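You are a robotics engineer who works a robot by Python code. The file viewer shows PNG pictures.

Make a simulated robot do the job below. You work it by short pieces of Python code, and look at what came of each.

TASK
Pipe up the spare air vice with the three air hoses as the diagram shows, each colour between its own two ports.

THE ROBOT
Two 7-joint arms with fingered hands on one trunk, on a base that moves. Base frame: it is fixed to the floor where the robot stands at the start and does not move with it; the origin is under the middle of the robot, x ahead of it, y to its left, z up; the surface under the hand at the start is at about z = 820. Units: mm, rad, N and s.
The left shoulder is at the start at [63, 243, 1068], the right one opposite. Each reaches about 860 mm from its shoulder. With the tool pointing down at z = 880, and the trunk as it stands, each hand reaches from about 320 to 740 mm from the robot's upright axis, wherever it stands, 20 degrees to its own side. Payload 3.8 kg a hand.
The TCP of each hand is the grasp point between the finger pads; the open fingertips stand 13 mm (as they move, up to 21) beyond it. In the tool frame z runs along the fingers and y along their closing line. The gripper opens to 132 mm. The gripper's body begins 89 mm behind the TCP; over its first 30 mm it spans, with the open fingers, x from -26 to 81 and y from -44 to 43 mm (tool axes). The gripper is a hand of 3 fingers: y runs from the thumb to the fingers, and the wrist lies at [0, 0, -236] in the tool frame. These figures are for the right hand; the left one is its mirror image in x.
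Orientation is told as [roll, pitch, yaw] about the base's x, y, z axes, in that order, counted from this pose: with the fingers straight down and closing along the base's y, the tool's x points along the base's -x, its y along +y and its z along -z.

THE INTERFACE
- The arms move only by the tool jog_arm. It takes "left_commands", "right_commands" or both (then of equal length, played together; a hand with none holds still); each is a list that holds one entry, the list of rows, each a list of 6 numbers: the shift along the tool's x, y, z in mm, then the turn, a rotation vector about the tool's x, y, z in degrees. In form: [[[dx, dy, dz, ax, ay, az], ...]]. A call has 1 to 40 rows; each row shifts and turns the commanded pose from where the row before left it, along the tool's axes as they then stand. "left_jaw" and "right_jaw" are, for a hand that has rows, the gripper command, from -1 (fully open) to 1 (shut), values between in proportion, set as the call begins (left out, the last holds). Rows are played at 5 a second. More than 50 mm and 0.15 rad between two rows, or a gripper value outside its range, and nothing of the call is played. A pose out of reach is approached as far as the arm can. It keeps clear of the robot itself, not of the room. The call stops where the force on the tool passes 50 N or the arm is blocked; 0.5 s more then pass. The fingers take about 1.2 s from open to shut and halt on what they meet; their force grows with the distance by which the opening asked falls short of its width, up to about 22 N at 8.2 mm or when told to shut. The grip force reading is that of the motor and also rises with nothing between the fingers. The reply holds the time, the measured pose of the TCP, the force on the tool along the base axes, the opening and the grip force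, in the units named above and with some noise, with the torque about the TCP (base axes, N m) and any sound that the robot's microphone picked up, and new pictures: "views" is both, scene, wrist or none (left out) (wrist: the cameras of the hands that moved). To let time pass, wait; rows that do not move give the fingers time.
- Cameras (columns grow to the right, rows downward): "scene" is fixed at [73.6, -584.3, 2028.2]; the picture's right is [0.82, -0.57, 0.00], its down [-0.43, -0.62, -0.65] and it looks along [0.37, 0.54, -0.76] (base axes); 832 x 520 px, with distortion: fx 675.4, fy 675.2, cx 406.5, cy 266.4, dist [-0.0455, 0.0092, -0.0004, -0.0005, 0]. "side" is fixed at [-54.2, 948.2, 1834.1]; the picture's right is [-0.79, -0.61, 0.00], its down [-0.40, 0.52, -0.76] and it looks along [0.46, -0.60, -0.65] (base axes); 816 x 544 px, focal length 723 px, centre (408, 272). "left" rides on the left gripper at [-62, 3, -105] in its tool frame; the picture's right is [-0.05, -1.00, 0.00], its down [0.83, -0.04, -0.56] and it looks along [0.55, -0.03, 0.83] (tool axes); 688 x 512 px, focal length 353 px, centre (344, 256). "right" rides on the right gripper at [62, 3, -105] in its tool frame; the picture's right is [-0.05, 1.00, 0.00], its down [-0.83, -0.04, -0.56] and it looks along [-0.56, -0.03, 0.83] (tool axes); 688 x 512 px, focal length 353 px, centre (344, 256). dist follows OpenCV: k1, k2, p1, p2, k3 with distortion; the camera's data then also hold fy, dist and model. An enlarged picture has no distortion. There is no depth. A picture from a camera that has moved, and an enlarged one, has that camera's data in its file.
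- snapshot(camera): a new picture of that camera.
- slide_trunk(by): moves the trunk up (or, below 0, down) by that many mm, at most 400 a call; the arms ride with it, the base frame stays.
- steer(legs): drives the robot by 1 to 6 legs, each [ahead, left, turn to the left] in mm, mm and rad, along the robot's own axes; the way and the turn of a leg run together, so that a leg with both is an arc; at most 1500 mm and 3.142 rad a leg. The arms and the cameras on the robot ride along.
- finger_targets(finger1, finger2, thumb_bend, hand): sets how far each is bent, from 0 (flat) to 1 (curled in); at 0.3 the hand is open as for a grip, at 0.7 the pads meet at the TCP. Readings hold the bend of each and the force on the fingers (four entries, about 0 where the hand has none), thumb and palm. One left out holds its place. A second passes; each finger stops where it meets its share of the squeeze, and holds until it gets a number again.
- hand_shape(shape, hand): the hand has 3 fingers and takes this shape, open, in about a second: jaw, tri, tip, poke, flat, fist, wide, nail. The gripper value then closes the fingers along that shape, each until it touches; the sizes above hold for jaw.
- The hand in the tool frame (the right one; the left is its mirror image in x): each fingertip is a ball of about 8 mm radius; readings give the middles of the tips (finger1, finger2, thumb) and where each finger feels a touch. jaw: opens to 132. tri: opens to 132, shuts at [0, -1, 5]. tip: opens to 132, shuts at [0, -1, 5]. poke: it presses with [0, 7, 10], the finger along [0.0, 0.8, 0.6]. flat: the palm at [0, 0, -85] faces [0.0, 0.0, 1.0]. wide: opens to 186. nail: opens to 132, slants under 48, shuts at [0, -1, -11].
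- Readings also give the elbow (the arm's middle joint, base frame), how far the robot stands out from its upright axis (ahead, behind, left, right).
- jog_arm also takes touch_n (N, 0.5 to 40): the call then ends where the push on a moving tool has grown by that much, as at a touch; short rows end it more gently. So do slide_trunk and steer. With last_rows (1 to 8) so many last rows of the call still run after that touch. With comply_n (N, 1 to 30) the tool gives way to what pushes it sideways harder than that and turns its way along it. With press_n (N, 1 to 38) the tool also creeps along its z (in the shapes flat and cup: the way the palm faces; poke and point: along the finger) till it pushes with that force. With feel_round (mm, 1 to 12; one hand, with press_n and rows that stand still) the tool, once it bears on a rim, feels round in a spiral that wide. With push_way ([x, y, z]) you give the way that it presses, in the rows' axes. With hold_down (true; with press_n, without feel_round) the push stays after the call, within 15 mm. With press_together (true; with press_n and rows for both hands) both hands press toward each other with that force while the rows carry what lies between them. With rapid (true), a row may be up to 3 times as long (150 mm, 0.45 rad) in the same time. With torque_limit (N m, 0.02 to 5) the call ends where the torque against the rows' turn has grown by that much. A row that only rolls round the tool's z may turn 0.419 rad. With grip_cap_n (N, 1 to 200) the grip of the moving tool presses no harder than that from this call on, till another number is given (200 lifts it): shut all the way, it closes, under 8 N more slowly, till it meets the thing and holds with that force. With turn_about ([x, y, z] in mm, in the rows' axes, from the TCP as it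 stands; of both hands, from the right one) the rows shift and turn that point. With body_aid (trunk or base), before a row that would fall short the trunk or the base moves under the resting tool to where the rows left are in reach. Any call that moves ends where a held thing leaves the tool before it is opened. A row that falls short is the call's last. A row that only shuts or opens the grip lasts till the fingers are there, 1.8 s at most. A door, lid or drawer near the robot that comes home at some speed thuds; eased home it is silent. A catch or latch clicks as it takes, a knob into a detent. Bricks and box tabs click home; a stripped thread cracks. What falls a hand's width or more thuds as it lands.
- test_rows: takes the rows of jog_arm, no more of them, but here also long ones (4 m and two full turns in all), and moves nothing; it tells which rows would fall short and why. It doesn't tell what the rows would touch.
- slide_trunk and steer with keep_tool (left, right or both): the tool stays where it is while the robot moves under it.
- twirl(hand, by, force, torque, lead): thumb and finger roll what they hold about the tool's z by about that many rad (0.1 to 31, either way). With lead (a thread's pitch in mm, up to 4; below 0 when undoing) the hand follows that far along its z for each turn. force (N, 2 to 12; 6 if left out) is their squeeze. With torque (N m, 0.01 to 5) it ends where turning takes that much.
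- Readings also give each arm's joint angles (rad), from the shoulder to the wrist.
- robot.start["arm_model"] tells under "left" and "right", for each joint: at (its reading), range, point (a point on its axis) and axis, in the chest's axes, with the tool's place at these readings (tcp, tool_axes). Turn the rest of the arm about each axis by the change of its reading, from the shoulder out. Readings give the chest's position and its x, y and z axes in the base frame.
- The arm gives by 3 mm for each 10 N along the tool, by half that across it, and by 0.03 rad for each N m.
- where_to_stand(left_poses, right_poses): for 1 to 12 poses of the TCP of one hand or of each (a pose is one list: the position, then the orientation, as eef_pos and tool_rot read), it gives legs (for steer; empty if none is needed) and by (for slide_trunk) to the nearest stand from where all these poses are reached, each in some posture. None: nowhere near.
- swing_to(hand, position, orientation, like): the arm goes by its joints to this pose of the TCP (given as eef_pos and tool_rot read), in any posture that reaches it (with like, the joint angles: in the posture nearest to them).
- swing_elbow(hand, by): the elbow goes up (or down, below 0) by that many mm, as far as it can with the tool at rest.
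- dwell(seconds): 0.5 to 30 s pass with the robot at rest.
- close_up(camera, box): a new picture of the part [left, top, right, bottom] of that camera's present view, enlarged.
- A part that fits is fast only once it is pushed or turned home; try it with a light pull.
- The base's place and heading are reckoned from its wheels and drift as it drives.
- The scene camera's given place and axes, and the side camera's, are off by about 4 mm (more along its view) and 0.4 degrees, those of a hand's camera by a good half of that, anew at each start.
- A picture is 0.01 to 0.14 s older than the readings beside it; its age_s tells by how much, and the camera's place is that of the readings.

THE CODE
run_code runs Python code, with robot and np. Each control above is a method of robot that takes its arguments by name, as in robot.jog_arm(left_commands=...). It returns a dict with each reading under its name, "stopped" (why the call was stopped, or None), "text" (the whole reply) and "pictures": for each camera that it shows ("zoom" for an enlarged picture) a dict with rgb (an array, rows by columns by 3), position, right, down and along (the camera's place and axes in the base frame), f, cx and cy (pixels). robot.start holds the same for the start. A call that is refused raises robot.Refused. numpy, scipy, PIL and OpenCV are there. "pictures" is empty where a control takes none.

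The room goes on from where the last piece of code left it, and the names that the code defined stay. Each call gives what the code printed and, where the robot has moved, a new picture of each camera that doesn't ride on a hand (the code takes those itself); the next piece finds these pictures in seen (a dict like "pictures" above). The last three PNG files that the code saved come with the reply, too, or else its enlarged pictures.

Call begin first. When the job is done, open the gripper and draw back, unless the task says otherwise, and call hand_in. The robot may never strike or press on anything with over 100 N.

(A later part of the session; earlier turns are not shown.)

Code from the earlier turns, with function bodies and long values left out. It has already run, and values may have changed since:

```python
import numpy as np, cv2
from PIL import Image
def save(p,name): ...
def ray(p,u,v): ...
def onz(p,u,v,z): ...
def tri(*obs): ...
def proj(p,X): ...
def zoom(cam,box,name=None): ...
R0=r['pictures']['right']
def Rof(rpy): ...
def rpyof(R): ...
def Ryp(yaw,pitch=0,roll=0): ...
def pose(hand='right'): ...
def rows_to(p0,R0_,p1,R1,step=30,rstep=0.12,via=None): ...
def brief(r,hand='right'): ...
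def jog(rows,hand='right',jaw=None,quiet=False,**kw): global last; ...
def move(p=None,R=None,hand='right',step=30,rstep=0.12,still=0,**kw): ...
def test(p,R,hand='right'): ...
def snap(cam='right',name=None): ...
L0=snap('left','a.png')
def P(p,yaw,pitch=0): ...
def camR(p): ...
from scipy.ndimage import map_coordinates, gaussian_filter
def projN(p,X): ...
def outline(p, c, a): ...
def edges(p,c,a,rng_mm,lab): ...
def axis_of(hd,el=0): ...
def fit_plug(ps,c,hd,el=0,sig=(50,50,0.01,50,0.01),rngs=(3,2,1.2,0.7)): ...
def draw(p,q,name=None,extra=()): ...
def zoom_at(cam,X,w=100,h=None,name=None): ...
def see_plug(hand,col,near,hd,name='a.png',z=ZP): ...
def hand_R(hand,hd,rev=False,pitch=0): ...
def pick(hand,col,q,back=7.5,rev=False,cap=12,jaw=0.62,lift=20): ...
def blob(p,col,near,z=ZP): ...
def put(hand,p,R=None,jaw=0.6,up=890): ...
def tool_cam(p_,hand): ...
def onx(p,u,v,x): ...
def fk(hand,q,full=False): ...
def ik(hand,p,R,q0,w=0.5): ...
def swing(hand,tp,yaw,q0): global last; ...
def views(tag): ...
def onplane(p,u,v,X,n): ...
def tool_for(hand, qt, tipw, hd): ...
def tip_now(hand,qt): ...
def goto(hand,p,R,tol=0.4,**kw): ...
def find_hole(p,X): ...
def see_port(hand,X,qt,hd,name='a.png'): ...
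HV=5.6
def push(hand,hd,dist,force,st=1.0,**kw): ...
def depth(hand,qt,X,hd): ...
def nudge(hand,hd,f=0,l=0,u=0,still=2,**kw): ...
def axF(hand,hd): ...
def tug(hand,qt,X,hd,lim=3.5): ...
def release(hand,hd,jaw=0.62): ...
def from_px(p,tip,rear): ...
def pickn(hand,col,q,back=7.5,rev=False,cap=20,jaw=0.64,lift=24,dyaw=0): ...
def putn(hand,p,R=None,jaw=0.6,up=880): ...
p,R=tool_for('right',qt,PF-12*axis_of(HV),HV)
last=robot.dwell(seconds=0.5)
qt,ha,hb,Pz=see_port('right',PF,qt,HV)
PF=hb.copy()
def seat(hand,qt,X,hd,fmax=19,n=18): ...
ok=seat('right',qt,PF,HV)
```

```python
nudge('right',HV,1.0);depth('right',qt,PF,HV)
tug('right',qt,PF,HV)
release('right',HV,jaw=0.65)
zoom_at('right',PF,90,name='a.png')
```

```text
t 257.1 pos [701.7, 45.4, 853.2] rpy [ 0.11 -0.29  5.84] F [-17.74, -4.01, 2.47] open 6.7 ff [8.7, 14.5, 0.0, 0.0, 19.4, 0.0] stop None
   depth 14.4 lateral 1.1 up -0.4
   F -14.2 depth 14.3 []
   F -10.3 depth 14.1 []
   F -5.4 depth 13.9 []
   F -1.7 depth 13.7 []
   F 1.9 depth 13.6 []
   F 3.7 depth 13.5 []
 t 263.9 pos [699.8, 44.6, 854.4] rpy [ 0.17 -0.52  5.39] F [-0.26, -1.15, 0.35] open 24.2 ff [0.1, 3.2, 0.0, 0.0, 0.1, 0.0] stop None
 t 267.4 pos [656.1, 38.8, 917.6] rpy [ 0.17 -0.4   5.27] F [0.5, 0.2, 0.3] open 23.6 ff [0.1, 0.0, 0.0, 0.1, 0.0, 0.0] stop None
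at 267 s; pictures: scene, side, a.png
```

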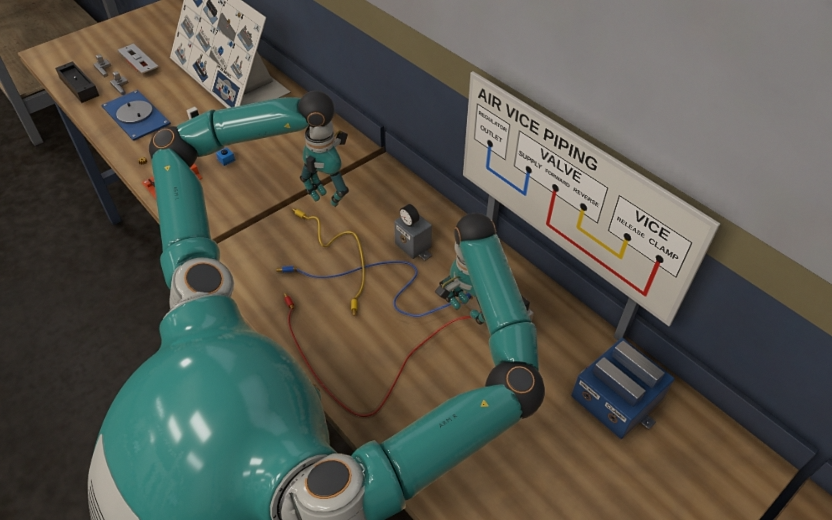

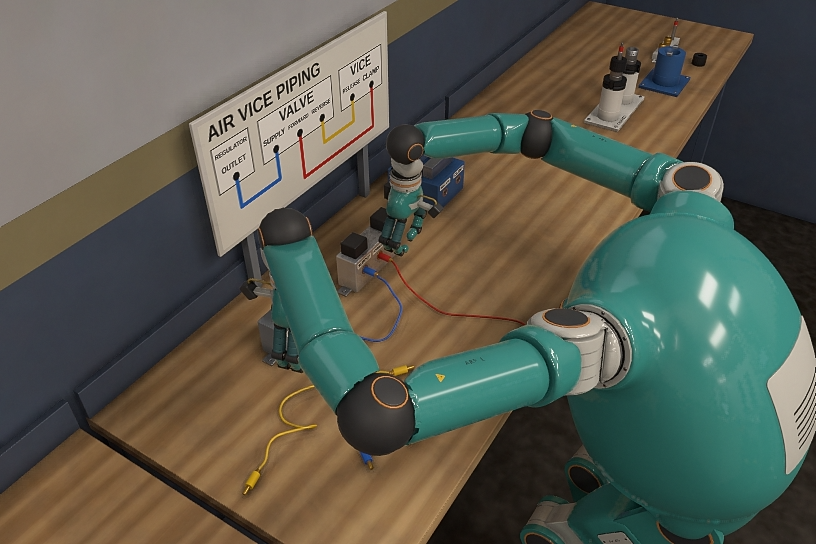

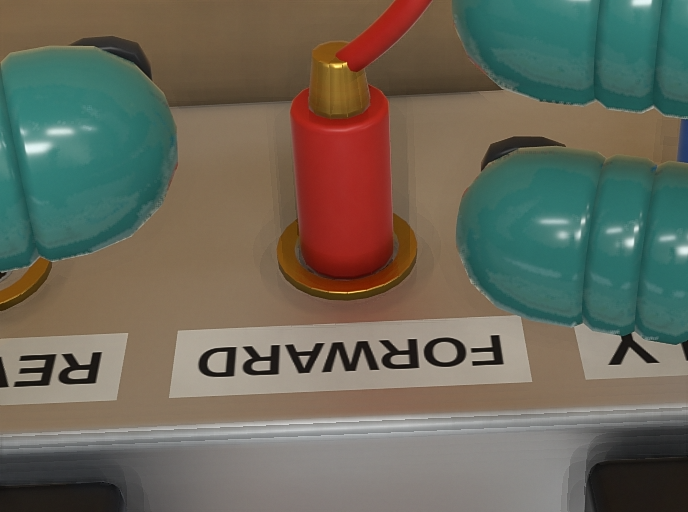

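```python
move((560,540,990),Ryp(20),'left',quiet=True);print(last['left_joint angles'])
move((540,100,940),Ryp(40),'right',quiet=True)
test((390,333,816),Ryp(84),'right')
move((420,280,900),Ryp(80),'right',quiet=True);print(last['right_joint angles'])
move((390,333,855),Ryp(84),'right',step=15,still=2);print(last['right_joint angles'])
q=see_plug('right','r',(390,343),84)
```

```text
[1.71, 1.887, -1.068, 1.573, -1.295, 1.735, -1.056]
every row is in reach
right fingertips at the last pose, as now bent (base frame): [[370.0, 324.0, 828.0], [371.0, 348.0, 828.0], [411.0, 332.0, 829.0]]
[2.215, -0.099, -1.175, 1.232, 1.587, -1.665, -1.168]
 t 274.2 pos [390.4, 334.4, 854.9] rpy [ 0.11  0.11 83.77] F [0.32, 0.15, -0.04] open 23.6 ff [0.0, 0.0, 0.1, 0.0, 0.0, 0.0] stop None
[2.22, -0.328, -1.213, 0.949, 1.534, -1.593, -1.3]
plug [392.3  342.14 827.    83.76   0.  ] blob [392.44 343.95 827.  ]
at 274 s; pictures: scene, side, a.png
```

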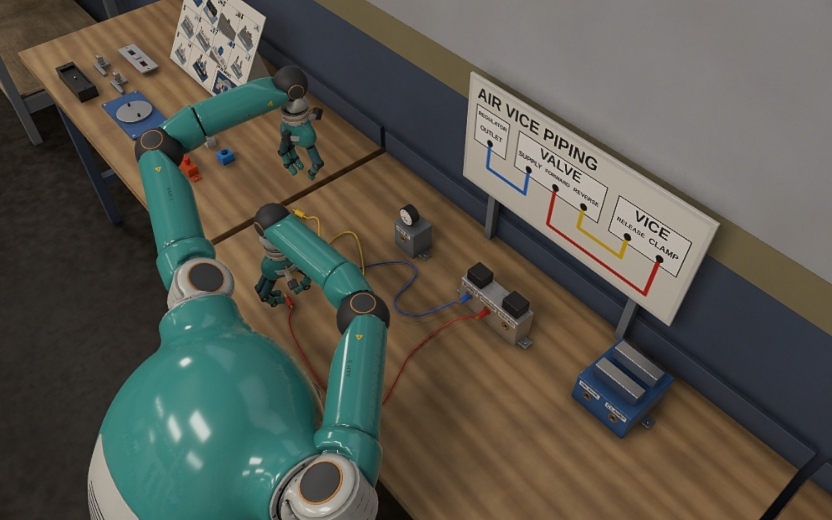

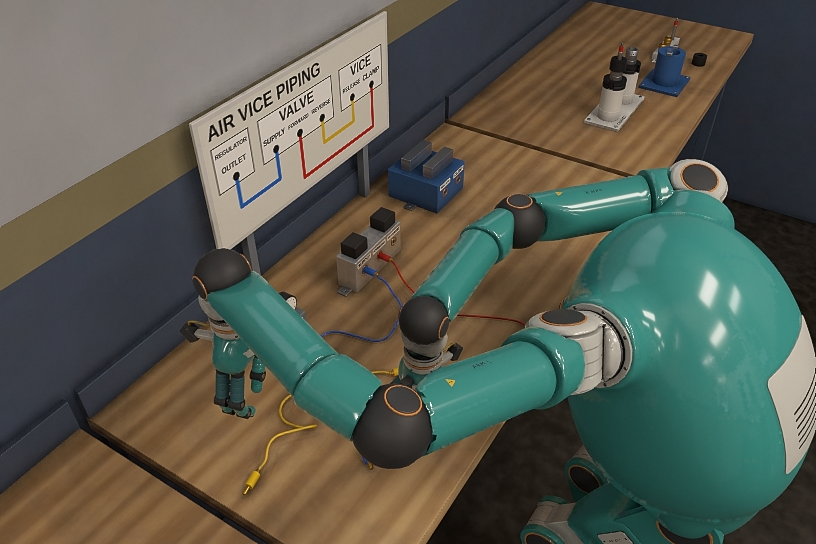

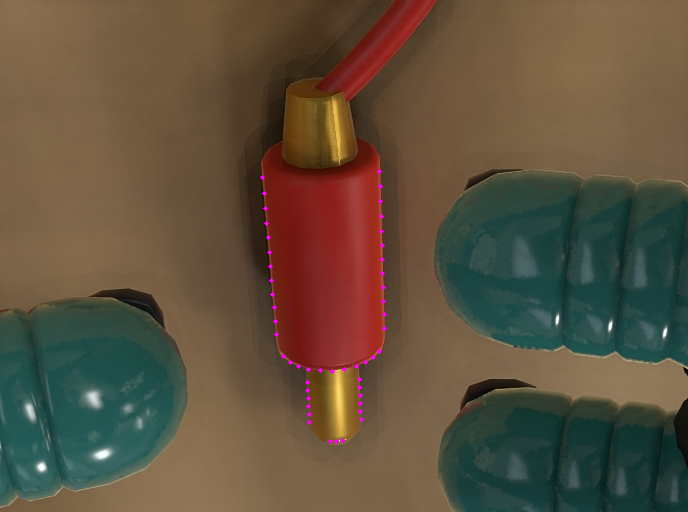

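```python
qt=pickn('right','r',q,back=8.3,dyaw=4);print(last['right_joint angles'])
```

```text
plug [391.61 344.41 827.    83.89   0.  ] blob [391.82 346.81 827.  ]
 t 278.9 pos [391.1, 336.4, 816.4] rpy [ 0.06  0.   88.12] F [-0.3, 0.5, 0.9] open 24.4 ff [0.1, 0.1, 0.0, 0.0, 0.3, 0.1] stop stopped in row 9 (right hand): the force on the tool changed by as much as was asked; the commanded pose now lies on the row's line, as far along as the tool got
   > stopped in row 9 (right hand): the force on the tool changed by as much as was asked; the commanded pose now lies on the row's line, as far along as the tool got
 t 282.2 pos [391.1, 336.7, 840.1] rpy [ 0.06  0.   88.12] F [0.0, -0.05, -0.09] open 7.4 ff [4.1, 5.9, 0.1, 0.1, 12.0, 0.0] stop None
zg 815.5 [[12.4, 11.0, -11.2], [-12.2, 11.7, -11.5], [0.0, -12.7, -12.1]] [[7.9, 5.9, -10.4], [-11.3, 5.3, -10.6], [0.6, -7.7, -11.3]]
in hand [ -4.3   -0.96 -11.5  177.39  -0.  ]
[2.225, -0.335, -1.246, 0.937, 1.546, -1.562, -1.379]
at 282 s; pictures: scene, side, a.png, b.png
```

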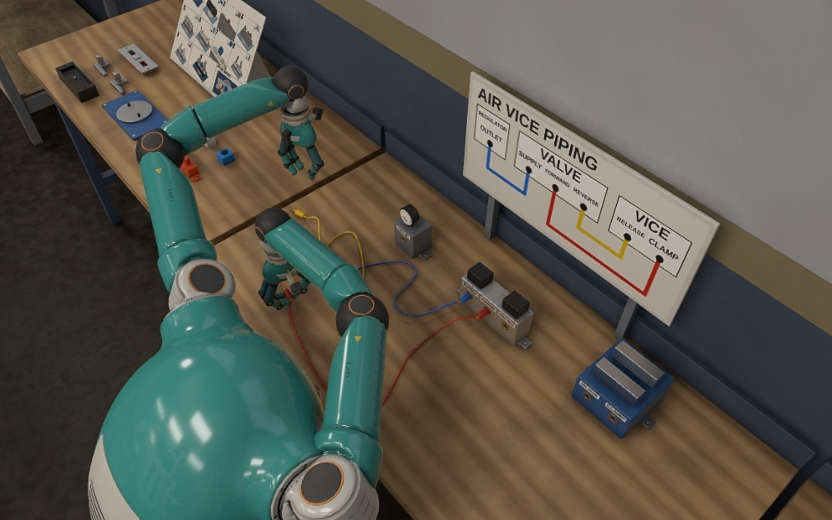

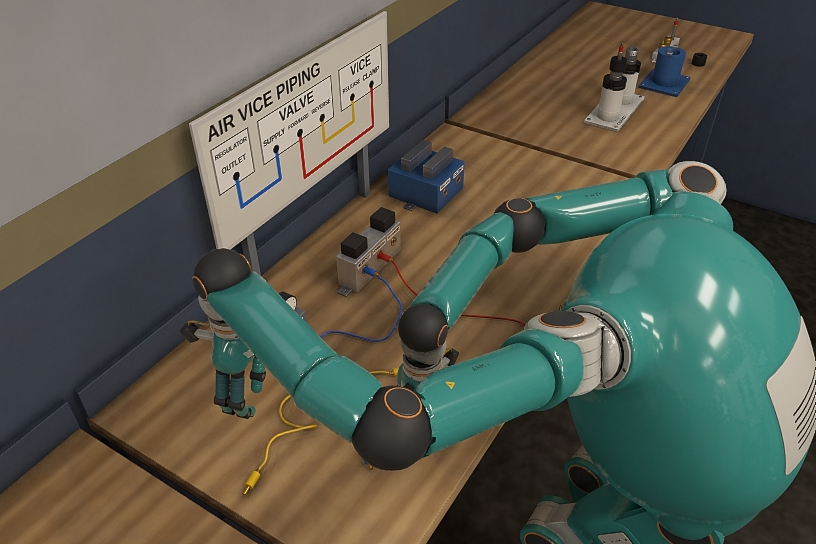

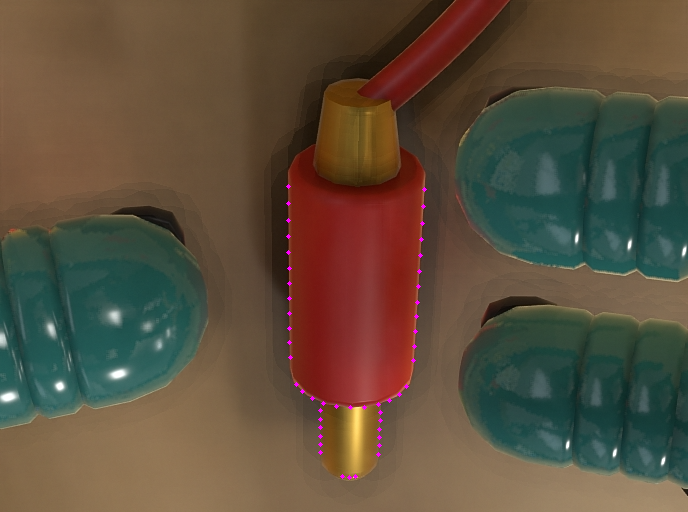

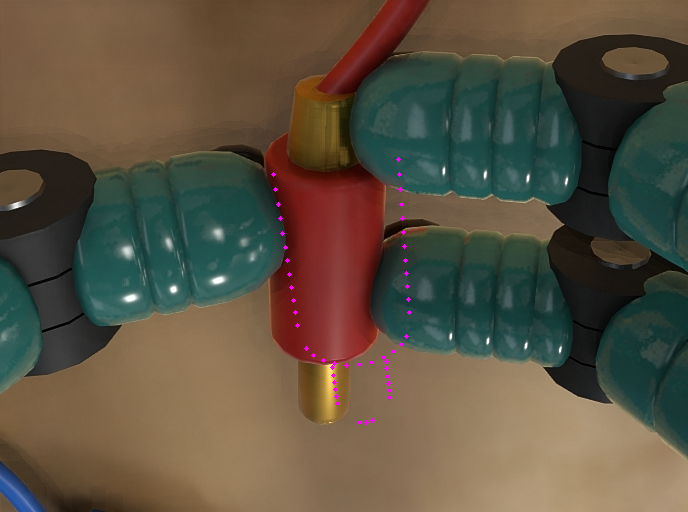

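```python
FIX={}
for hand,P0 in (('right',R0),('left',L0)):
    p_=np.array(robot.start[hand+'_eef_pos']);R_=Rof(robot.start[hand+'_tool_rot'])
    FIX[hand]={'position':R_.T@(P0['position']-p_),**{k:R_.T@P0[k] for k in('right','down','along')}};print(hand,FIX[hand])
def tool_cam(p_,hand):
    c=dict(p_);c.update(FIX[hand]);return c
def world_cam(p_,hand):
    p,R=pose(hand);c=dict(p_);c['position']=p+R@FIX[hand]['position']
    for k in('right','down','along'): c[k]=R@FIX[hand][k]
    return c
def fit_multi(Ht,c,hd):
    best=None
    lab=gaussian_filter(cv2.cvtColor(np.asarray(Ht['rgb']).astype(np.uint8),cv2.COLOR_RGB2LAB).astype(float),(1,1,0))
    for dy in (-2,0,2):
        for dh in (-5,0,5):
            q=fit_plug(Ht,np.array(c)+[0,dy,0],hd+dh,0,sig=(5,5,0.01,10,0.01),rngs=(3,1.5,0.7))
            e,n,g,sc=edges(Ht,q[:3],axis_of(q[3]),0.35,lab);s=np.minimum(g,8).sum()
            if best is None or s>best[0]: best=(s,q)
    return best[1]
Ht=tool_cam(zoom('right',[220,180,470,366]),'right');qt=fit_multi(Ht,[-5,-1,-11.5],182);draw(Ht,qt,'b.png');print(qt)
move((430,230,950),Ryp(75),'right',step=18,quiet=True)
move((480,20,1000),Ryp(45),'right',step=18,quiet=True)
move((560,-200,940),Ryp(15),'right',step=18,quiet=True)
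move((630,-300,860),Ryp(5),'right',step=18,still=2)
G2=snap('right','c.png');zoom('scene',[330,260,690,480],'a.png')
```

```text
right {'position': array([  61.8 ,    3.6 , -104.54]), 'right': array([-0.05,  1.  , -0.  ]), 'down': array([-0.83, -0.04, -0.56]), 'along': array([-0.56, -0.03,  0.83])}
left {'position': array([ -62.69,    6.33, -103.  ]), 'right': array([-0.05, -1.  , -0.  ]), 'down': array([ 0.83, -0.04, -0.55]), 'along': array([ 0.55, -0.03,  0.83])}
[ -5.15  -1.82 -11.5  183.43  -0.  ]
 t 292.9 pos [629.0, -297.9, 862.2] rpy [-0.06  0.    4.81] F [-0.27, 0.05, -0.48] open 7.2 ff [4.5, 6.4, 0.0, 0.0, 12.6, 0.0] stop None
at 293 s; pictures: scene, side, b.png, c.png, a.png
```

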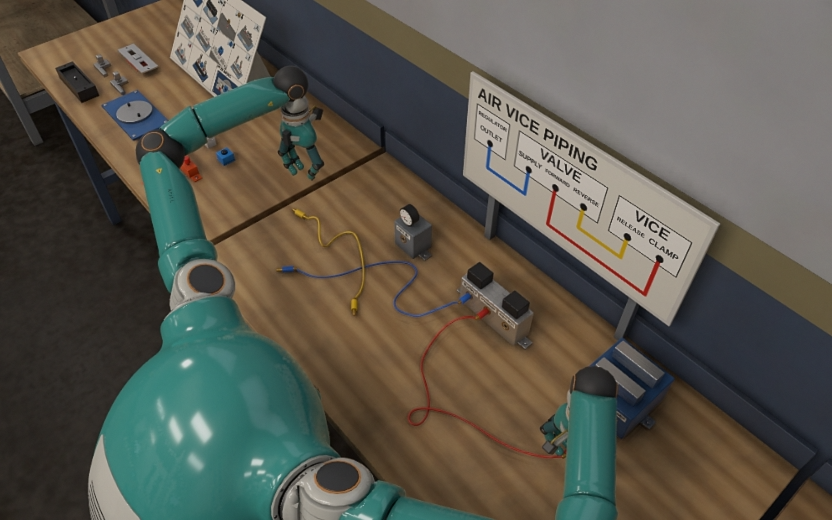

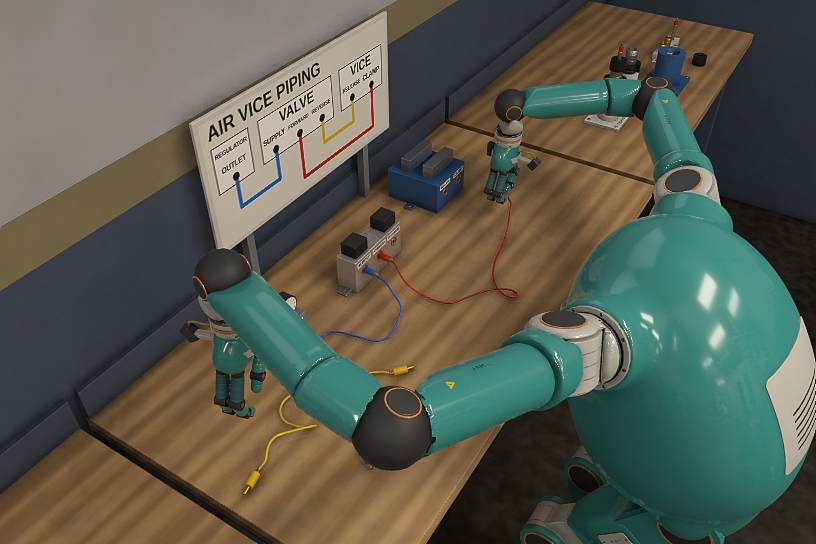

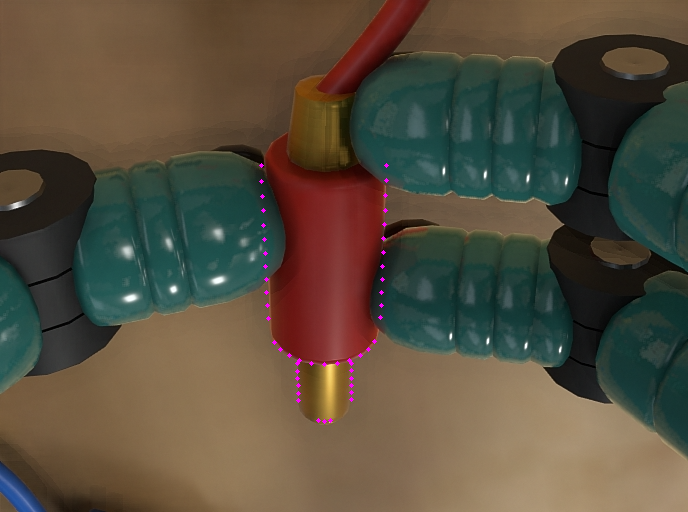

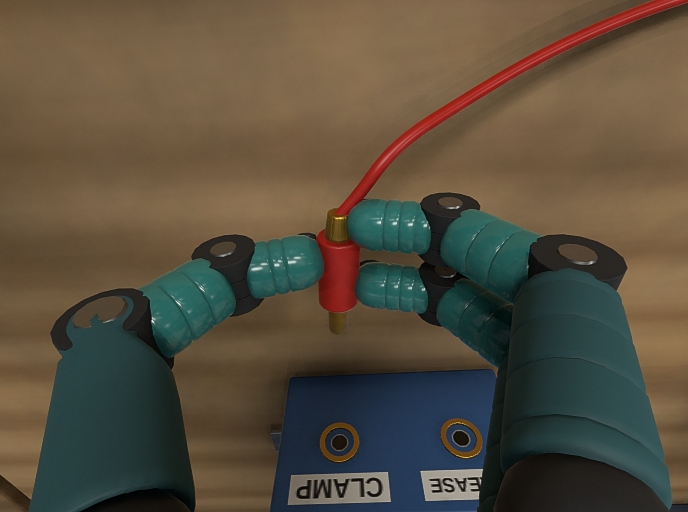

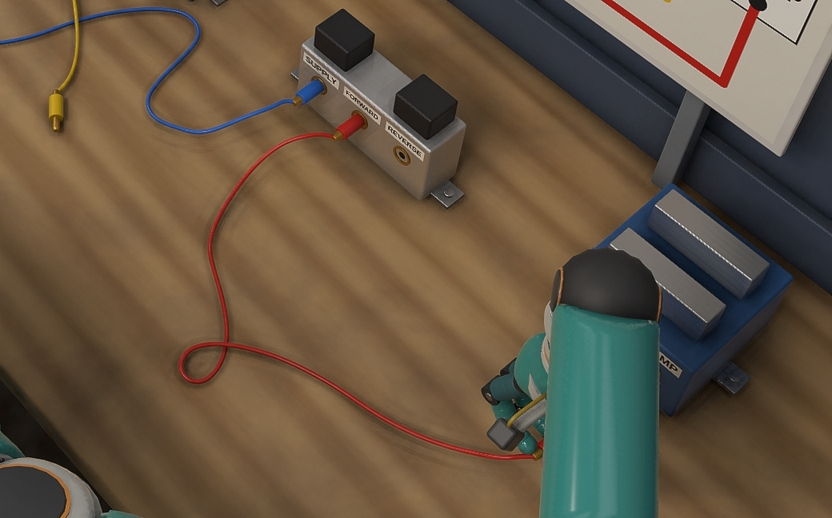

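```python
print(last['right_joint angles'])
move((570,-320,960),Ryp(40),'right',step=18,quiet=True)
move((520,-360,1060),Ryp(85),'right',step=15,still=3);print(last['right_joint angles'])
zoom('side',[360,130,640,330],'a.png');zoom('scene',[330,260,690,500],'b.png')
```

```text
[1.728, 1.463, -1.206, 1.789, 1.679, -1.506, -0.916]
 t 297.0 pos [523.0, -362.0, 1058.6] rpy [ 0.63 -0.06 84.91] F [0.0, -0.35, 0.0] open 6.7 ff [4.7, 6.3, 0.0, 0.0, 12.7, 0.1] stop None
[1.983, 1.806, -0.974, 1.885, 2.009, -1.948, -2.379]
at 297 s; pictures: scene, side, a.png, b.png
```

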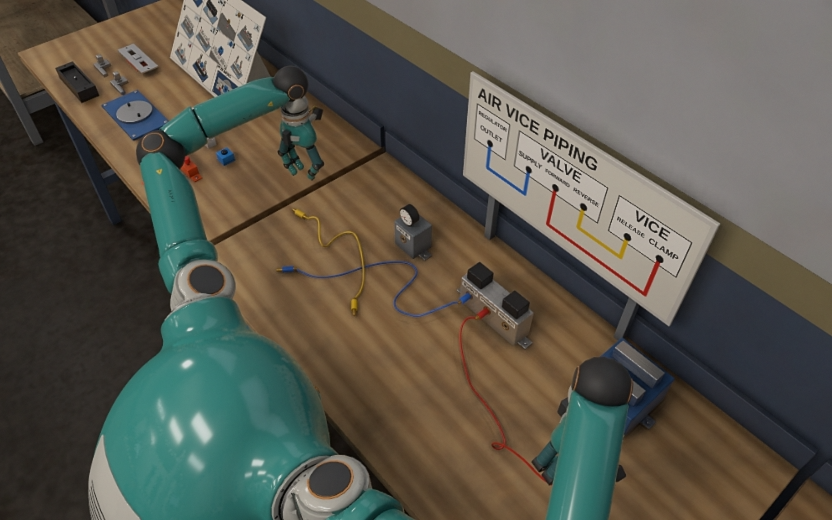

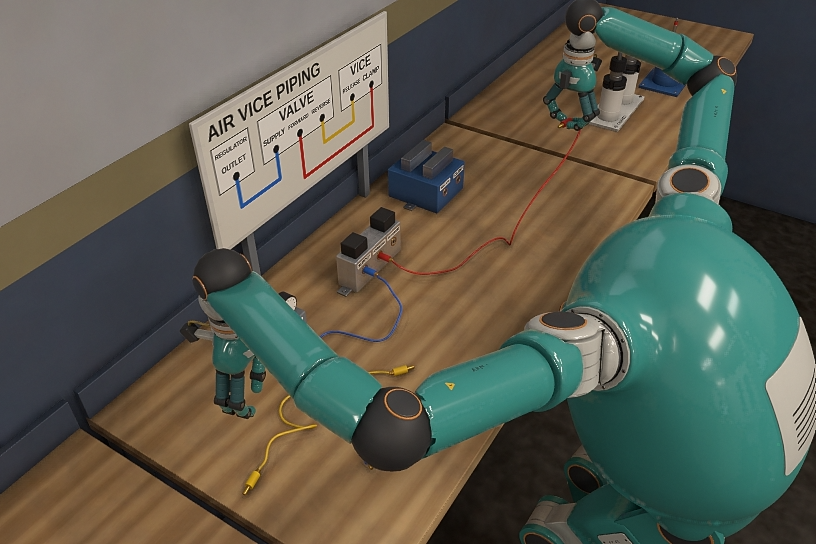

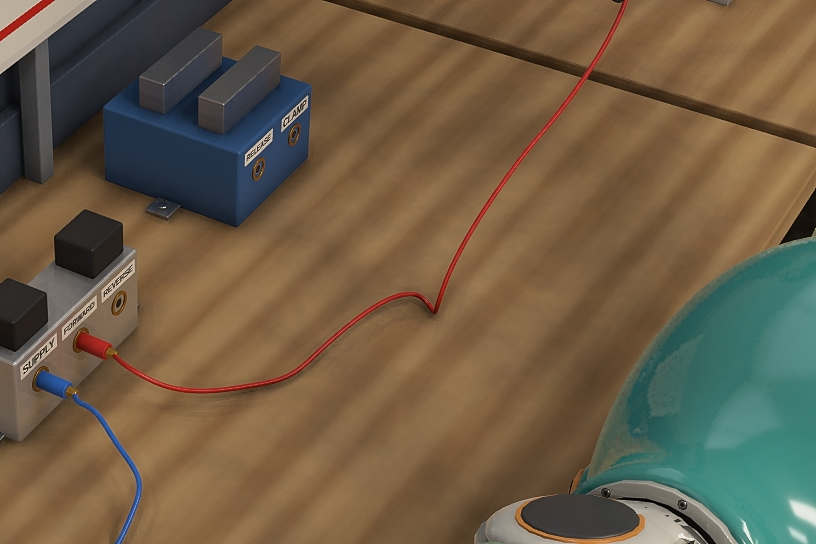

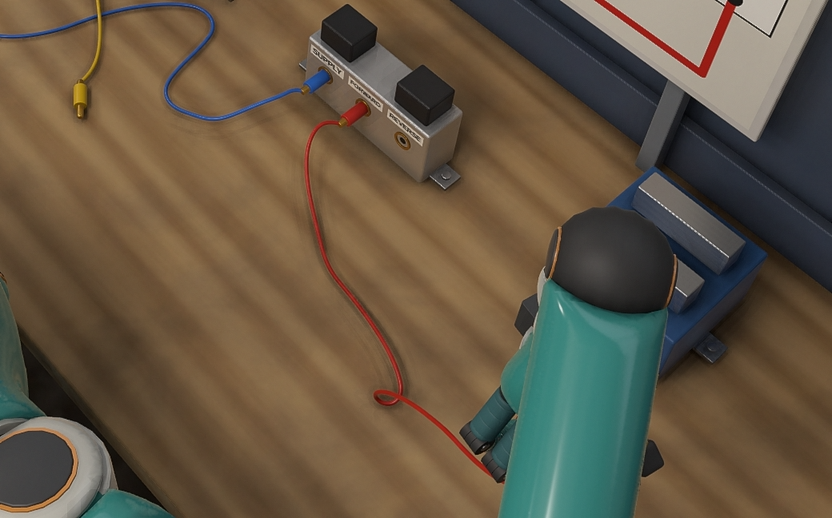

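```python
move((590,-400,1020),Ryp(85),'right',step=15,quiet=True,touch_n=3);print(last['right_joint angles'])
move((610,-520,960),Ryp(70),'right',step=12,still=3,touch_n=3);print(last['right_joint angles'])
zoom('side',[360,100,640,300],'a.png');zoom('scene',[400,270,760,520],'b.png')
```

```text
[1.883, 1.709, -1.019, 1.672, 1.843, -1.869, -2.567]
 t 307.2 pos [611.7, -520.9, 960.0] rpy [ 0.06 -0.11 70.53] F [-0.06, -0.07, -0.39] open 6.7 ff [4.7, 6.5, 0.0, 0.0, 12.6, 0.0] stop None
[1.684, 1.728, -1.073, 1.337, 1.759, -1.714, -2.737]
at 307 s; pictures: scene, side, a.png, b.png
```

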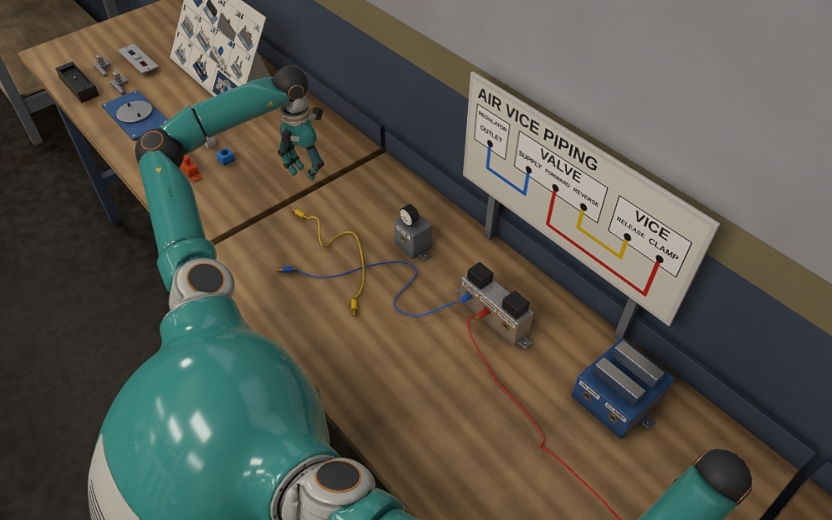

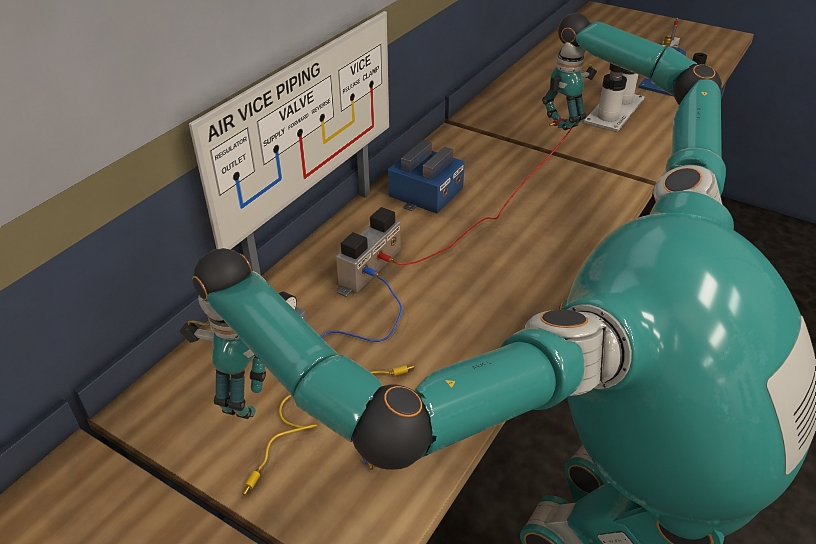

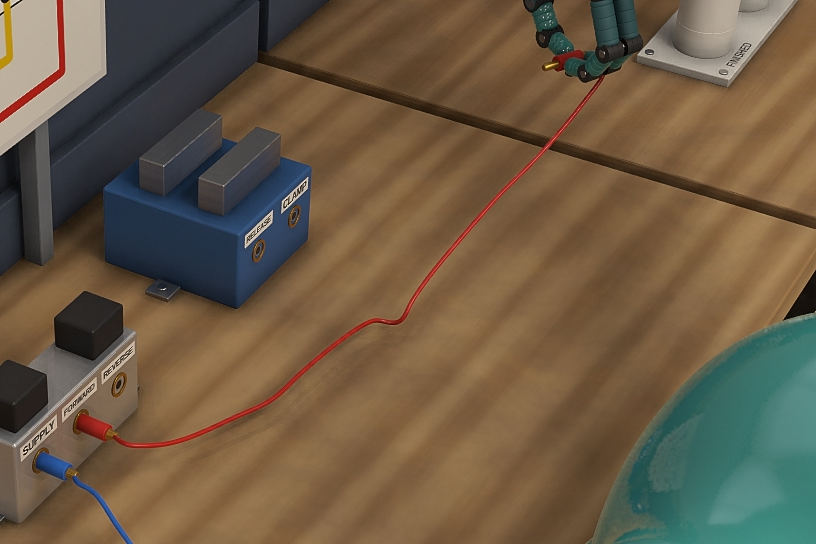

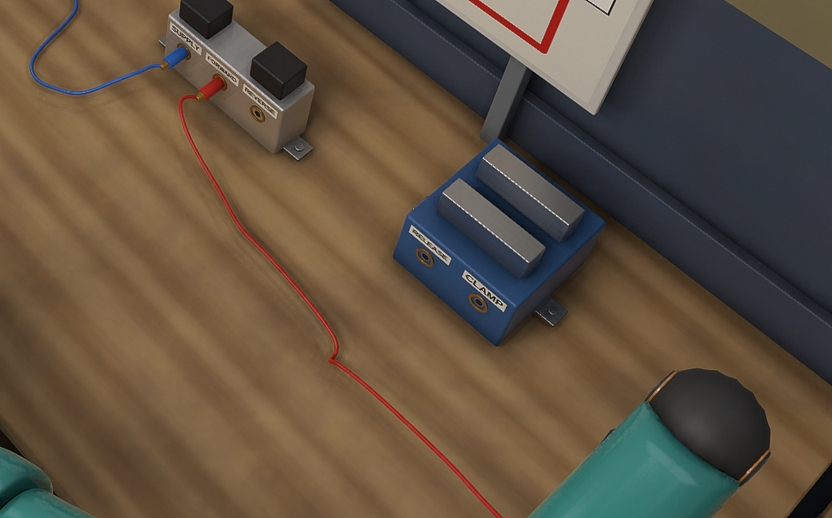

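```python
move((500,-450,900),Ryp(50),'right',step=15,quiet=True);print(last['right_joint angles'])
move((460,-330,870),Ryp(20),'right',step=15,quiet=True);print(last['right_joint angles'])
move((610,-310,850),Ryp(8),'right',step=15,quiet=True);print(last['right_joint angles'])
putn('right',(620,-305),Ryp(8),up=840)
last=robot.dwell(seconds=0.5)
q=see_plug('right','r',(626,-305),5)
zoom('scene',[400,270,760,520],'b.png')
```

```text
[1.609, 2.079, -1.236, 2.018, 1.869, -1.374, -2.089]
[1.566, 1.995, -1.15, 2.384, 1.782, -1.311, -1.114]
[1.676, 1.531, -1.187, 1.874, 1.669, -1.48, -0.962]
 t 316.9 pos [622.3, -305.1, 819.5] rpy [-0.17 -0.29  7.68] F [-0.7, 0.5, 1.0] open 6.3 ff [5.7, 8.3, 0.1, 0.0, 15.8, 0.0] stop stopped in row 4 (right hand): the force on the tool changed by as much as was asked; the commanded pose now lies on the row's line, as far along as the tool got
   > stopped in row 4 (right hand): the force on the tool changed by as much as was asked; the commanded pose now lies on the row's line, as far along as the tool got
 t 318.6 pos [622.4, -305.2, 819.6] rpy [-0.17 -0.29  7.68] F [-0.14, -0.15, 0.66] open 27.8 ff [0.1, 0.0, 0.0, 0.0, 0.1, 0.0] stop None
plug [ 624.58 -302.16  827.      5.16    0.  ] blob [ 626.54 -301.98  827.  ]
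at 320 s; pictures: scene, side, a.png, b.png
```

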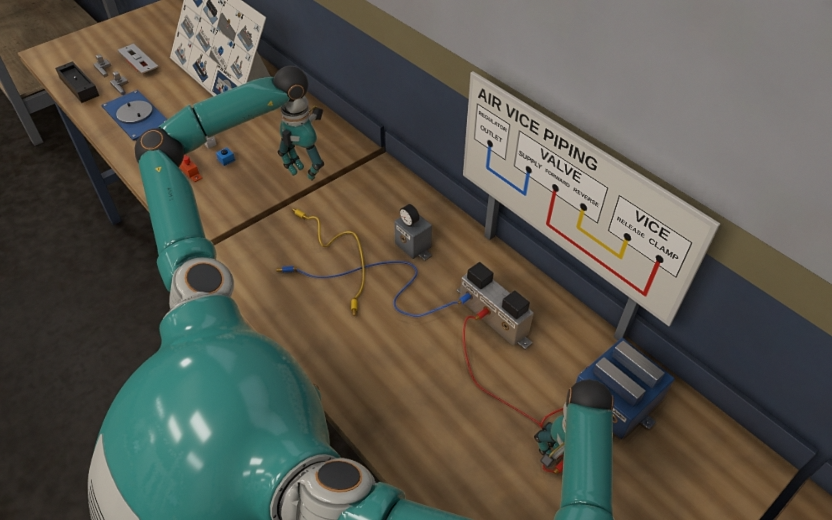

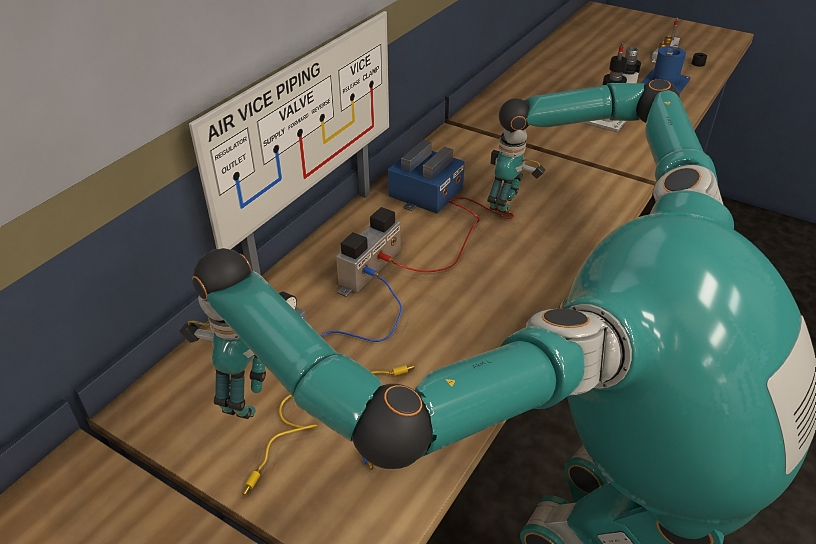

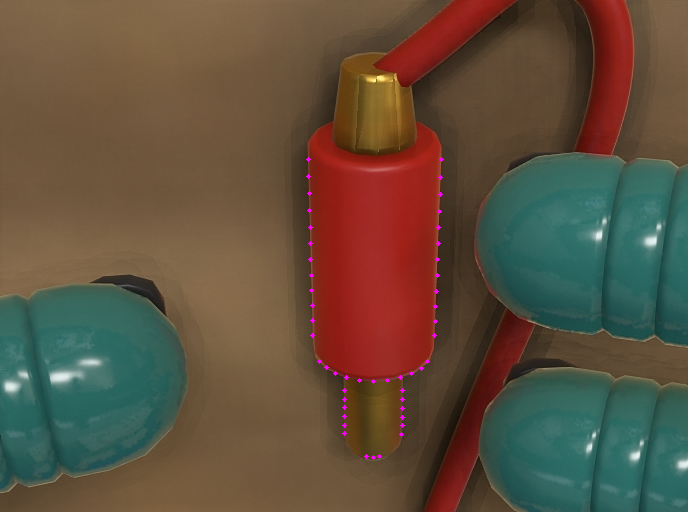

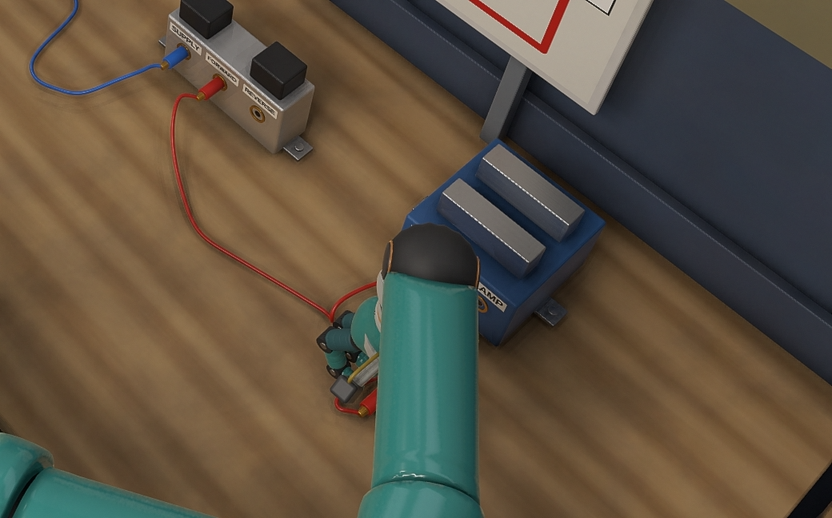

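```python
move((590,-290,960),Ryp(5),'right',step=15,jaw=-0.6,still=4)
G3=snap('right','a.png');zoom('side',[400,160,560,290],'b.png')
```

```text
t 322.5 pos [589.5, -293.1, 957.4] rpy [ 0.23 -0.34  5.39] F [0.11, -0.12, 0.08] open 104.9 ff [0.0, 0.0, 0.0, 0.0, 0.0, 0.0] stop None
at 323 s; pictures: scene, side, a.png, b.png
```

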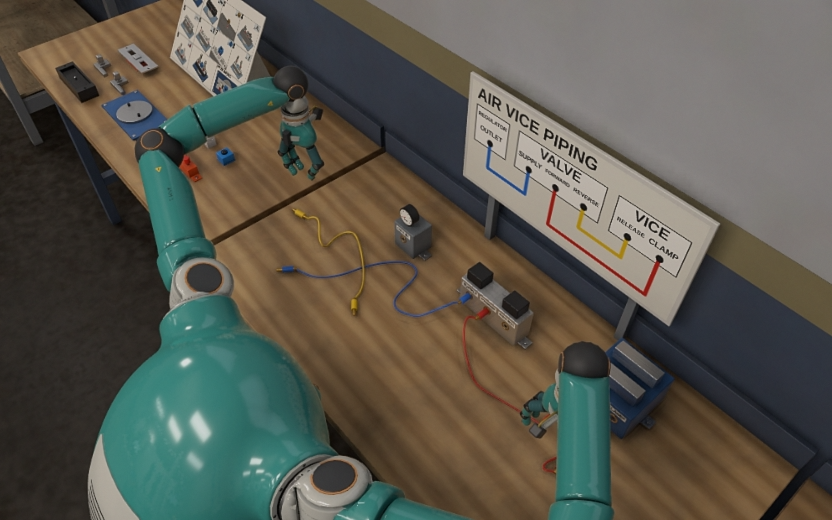

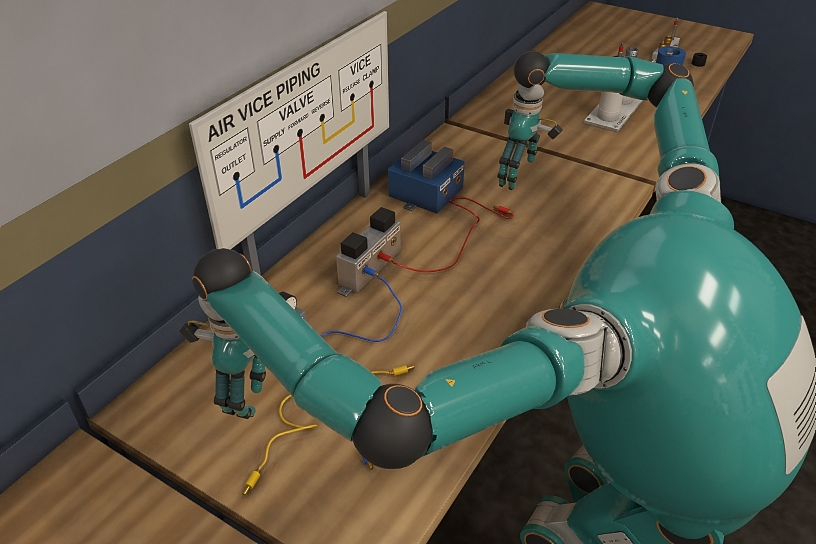

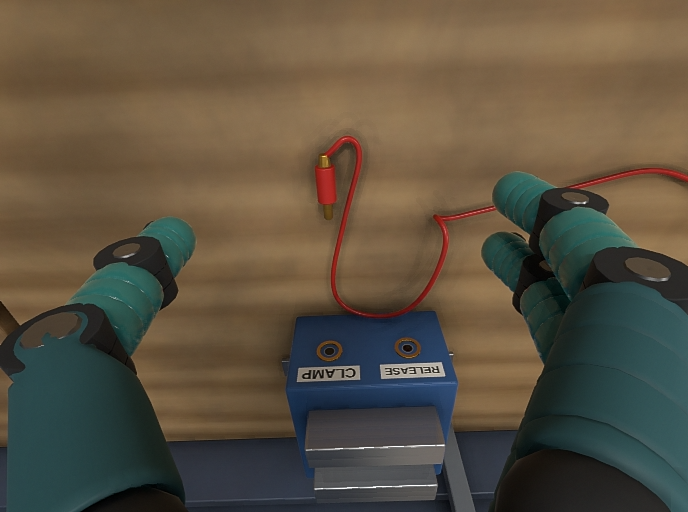

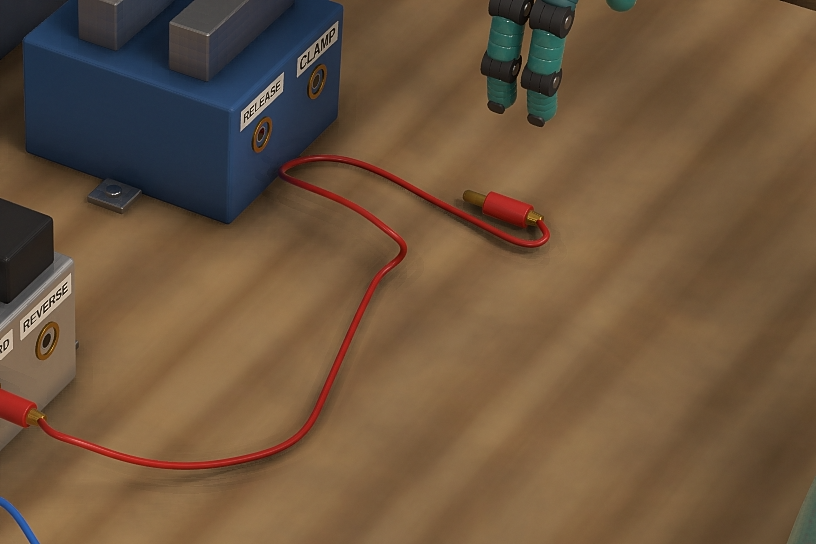

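```python
Sz=zoom('side',[400,160,560,290])
pts=[(330,152),(348,137),(361,160),(350,200),(340,235),(333,275),(342,303),(372,316),(410,308),(440,270),(445,235),(437,217),(490,210),(600,183),(660,170)]
im=np.ascontiguousarray(Sz['rgb'].astype(np.uint8)).copy()
off=np.array([0,0,0.])
qc=q[:3];print('plug side px',projN(Sz,qc))
for uv in pts:
    X=onz(G3,*uv,822);print(uv,X)
    u=projN(Sz,X)-projN(Sz,qc)+np.array([507,209]);cv2.circle(im,(int(u[0]),int(u[1])),3,(0,255,0),-1)
Image.fromarray(im).save('a.png')
Gz=zoom('right',[280,120,480,340],'b.png')
```

```text
plug side px [501.3  205.16]
(330, 152) [ 603.16 -299.97  822.  ]
(348, 137) [ 592.63 -288.19  822.  ]
(361, 160) [ 607.85 -278.48  822.  ]
(350, 200) [ 638.19 -284.55  822.  ]
(340, 235) [ 668.4  -290.87  822.  ]
(333, 275) [ 707.88 -295.43  822.  ]
(342, 303) [ 738.96 -286.62  822.  ]
(372, 316) [ 753.73 -258.37  822.  ]
(410, 308) [ 742.53 -224.78  822.  ]
(440, 270) [ 699.08 -205.81  822.  ]
(445, 235) [ 665.1  -208.45  822.  ]
(437, 217) [ 649.59 -217.72  822.  ]
(490, 210) [ 642.13 -179.01  822.  ]
(600, 183) [ 617.69 -105.85  822.  ]
(660, 170) [606.48 -67.95 822.  ]
at 323 s; pictures: a.png, b.png
```

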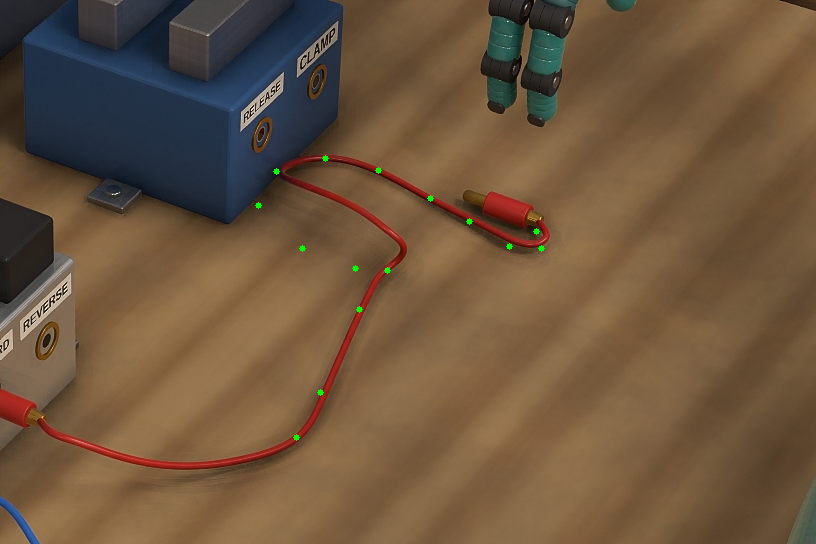

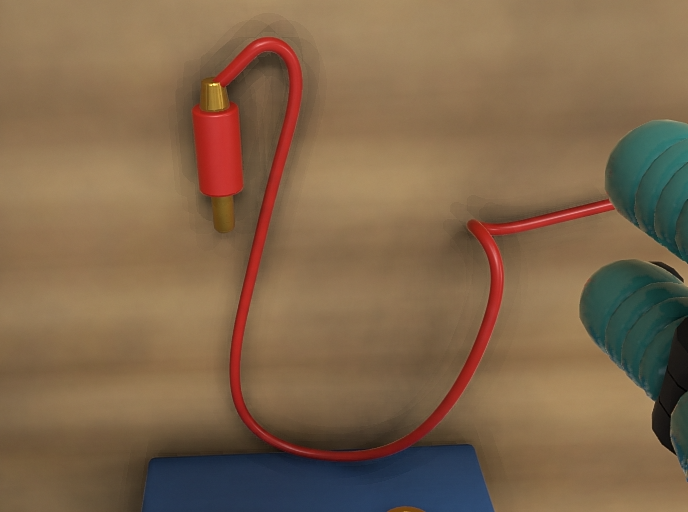

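```python
offpx=np.array([507,209])-projN(Sz,qc)
curve=np.array([(283,172),(290,180),(320,192),(350,205),(380,224),(398,240),(403,250),(398,260),(385,272)],float)
cv=np.concatenate([np.linspace(curve[i],curve[i+1],20) for i in range(len(curve)-1)])
for uv in [(400,447),(440,412),(470,365),(490,320),(497,280),(490,245)]:
    zs=np.arange(820,880,0.5);ds=[np.min(np.linalg.norm(cv-(projN(Sz,onz(Gz,*uv,z))+offpx),axis=1)) for z in zs];k=int(np.argmin(ds));print(uv,onz(Gz,*uv,zs[k]),round(ds[k],1))
last=robot.hand_shape(shape='jaw',hand='right')
move((660,-222,900),Ryp(0),'right',step=15,jaw=0.55,still=4)
G4=snap('right','a.png')
```

```text
(400, 447) [ 730.19 -234.61  841.  ] 0.3
(440, 412) [ 706.83 -225.28  848.5 ] 0.6
(470, 365) [ 683.59 -220.2   852.5 ] 0.5
(490, 320) [ 665.77 -217.43  853.  ] 0.3
(497, 280) [ 653.23 -217.09  850.  ] 0.5
(490, 245) [ 644.92 -219.33  843.5 ] 0.1
 t 325.9 pos [659.9, -220.6, 901.7] rpy [-0.17  0.46 -0.11] F [0.07, 0.17, -0.39] open 29.4 ff [0.0, 0.0, 0.0, 0.0, 0.0, 0.0] stop None
at 326 s; pictures: scene, side, a.png
```

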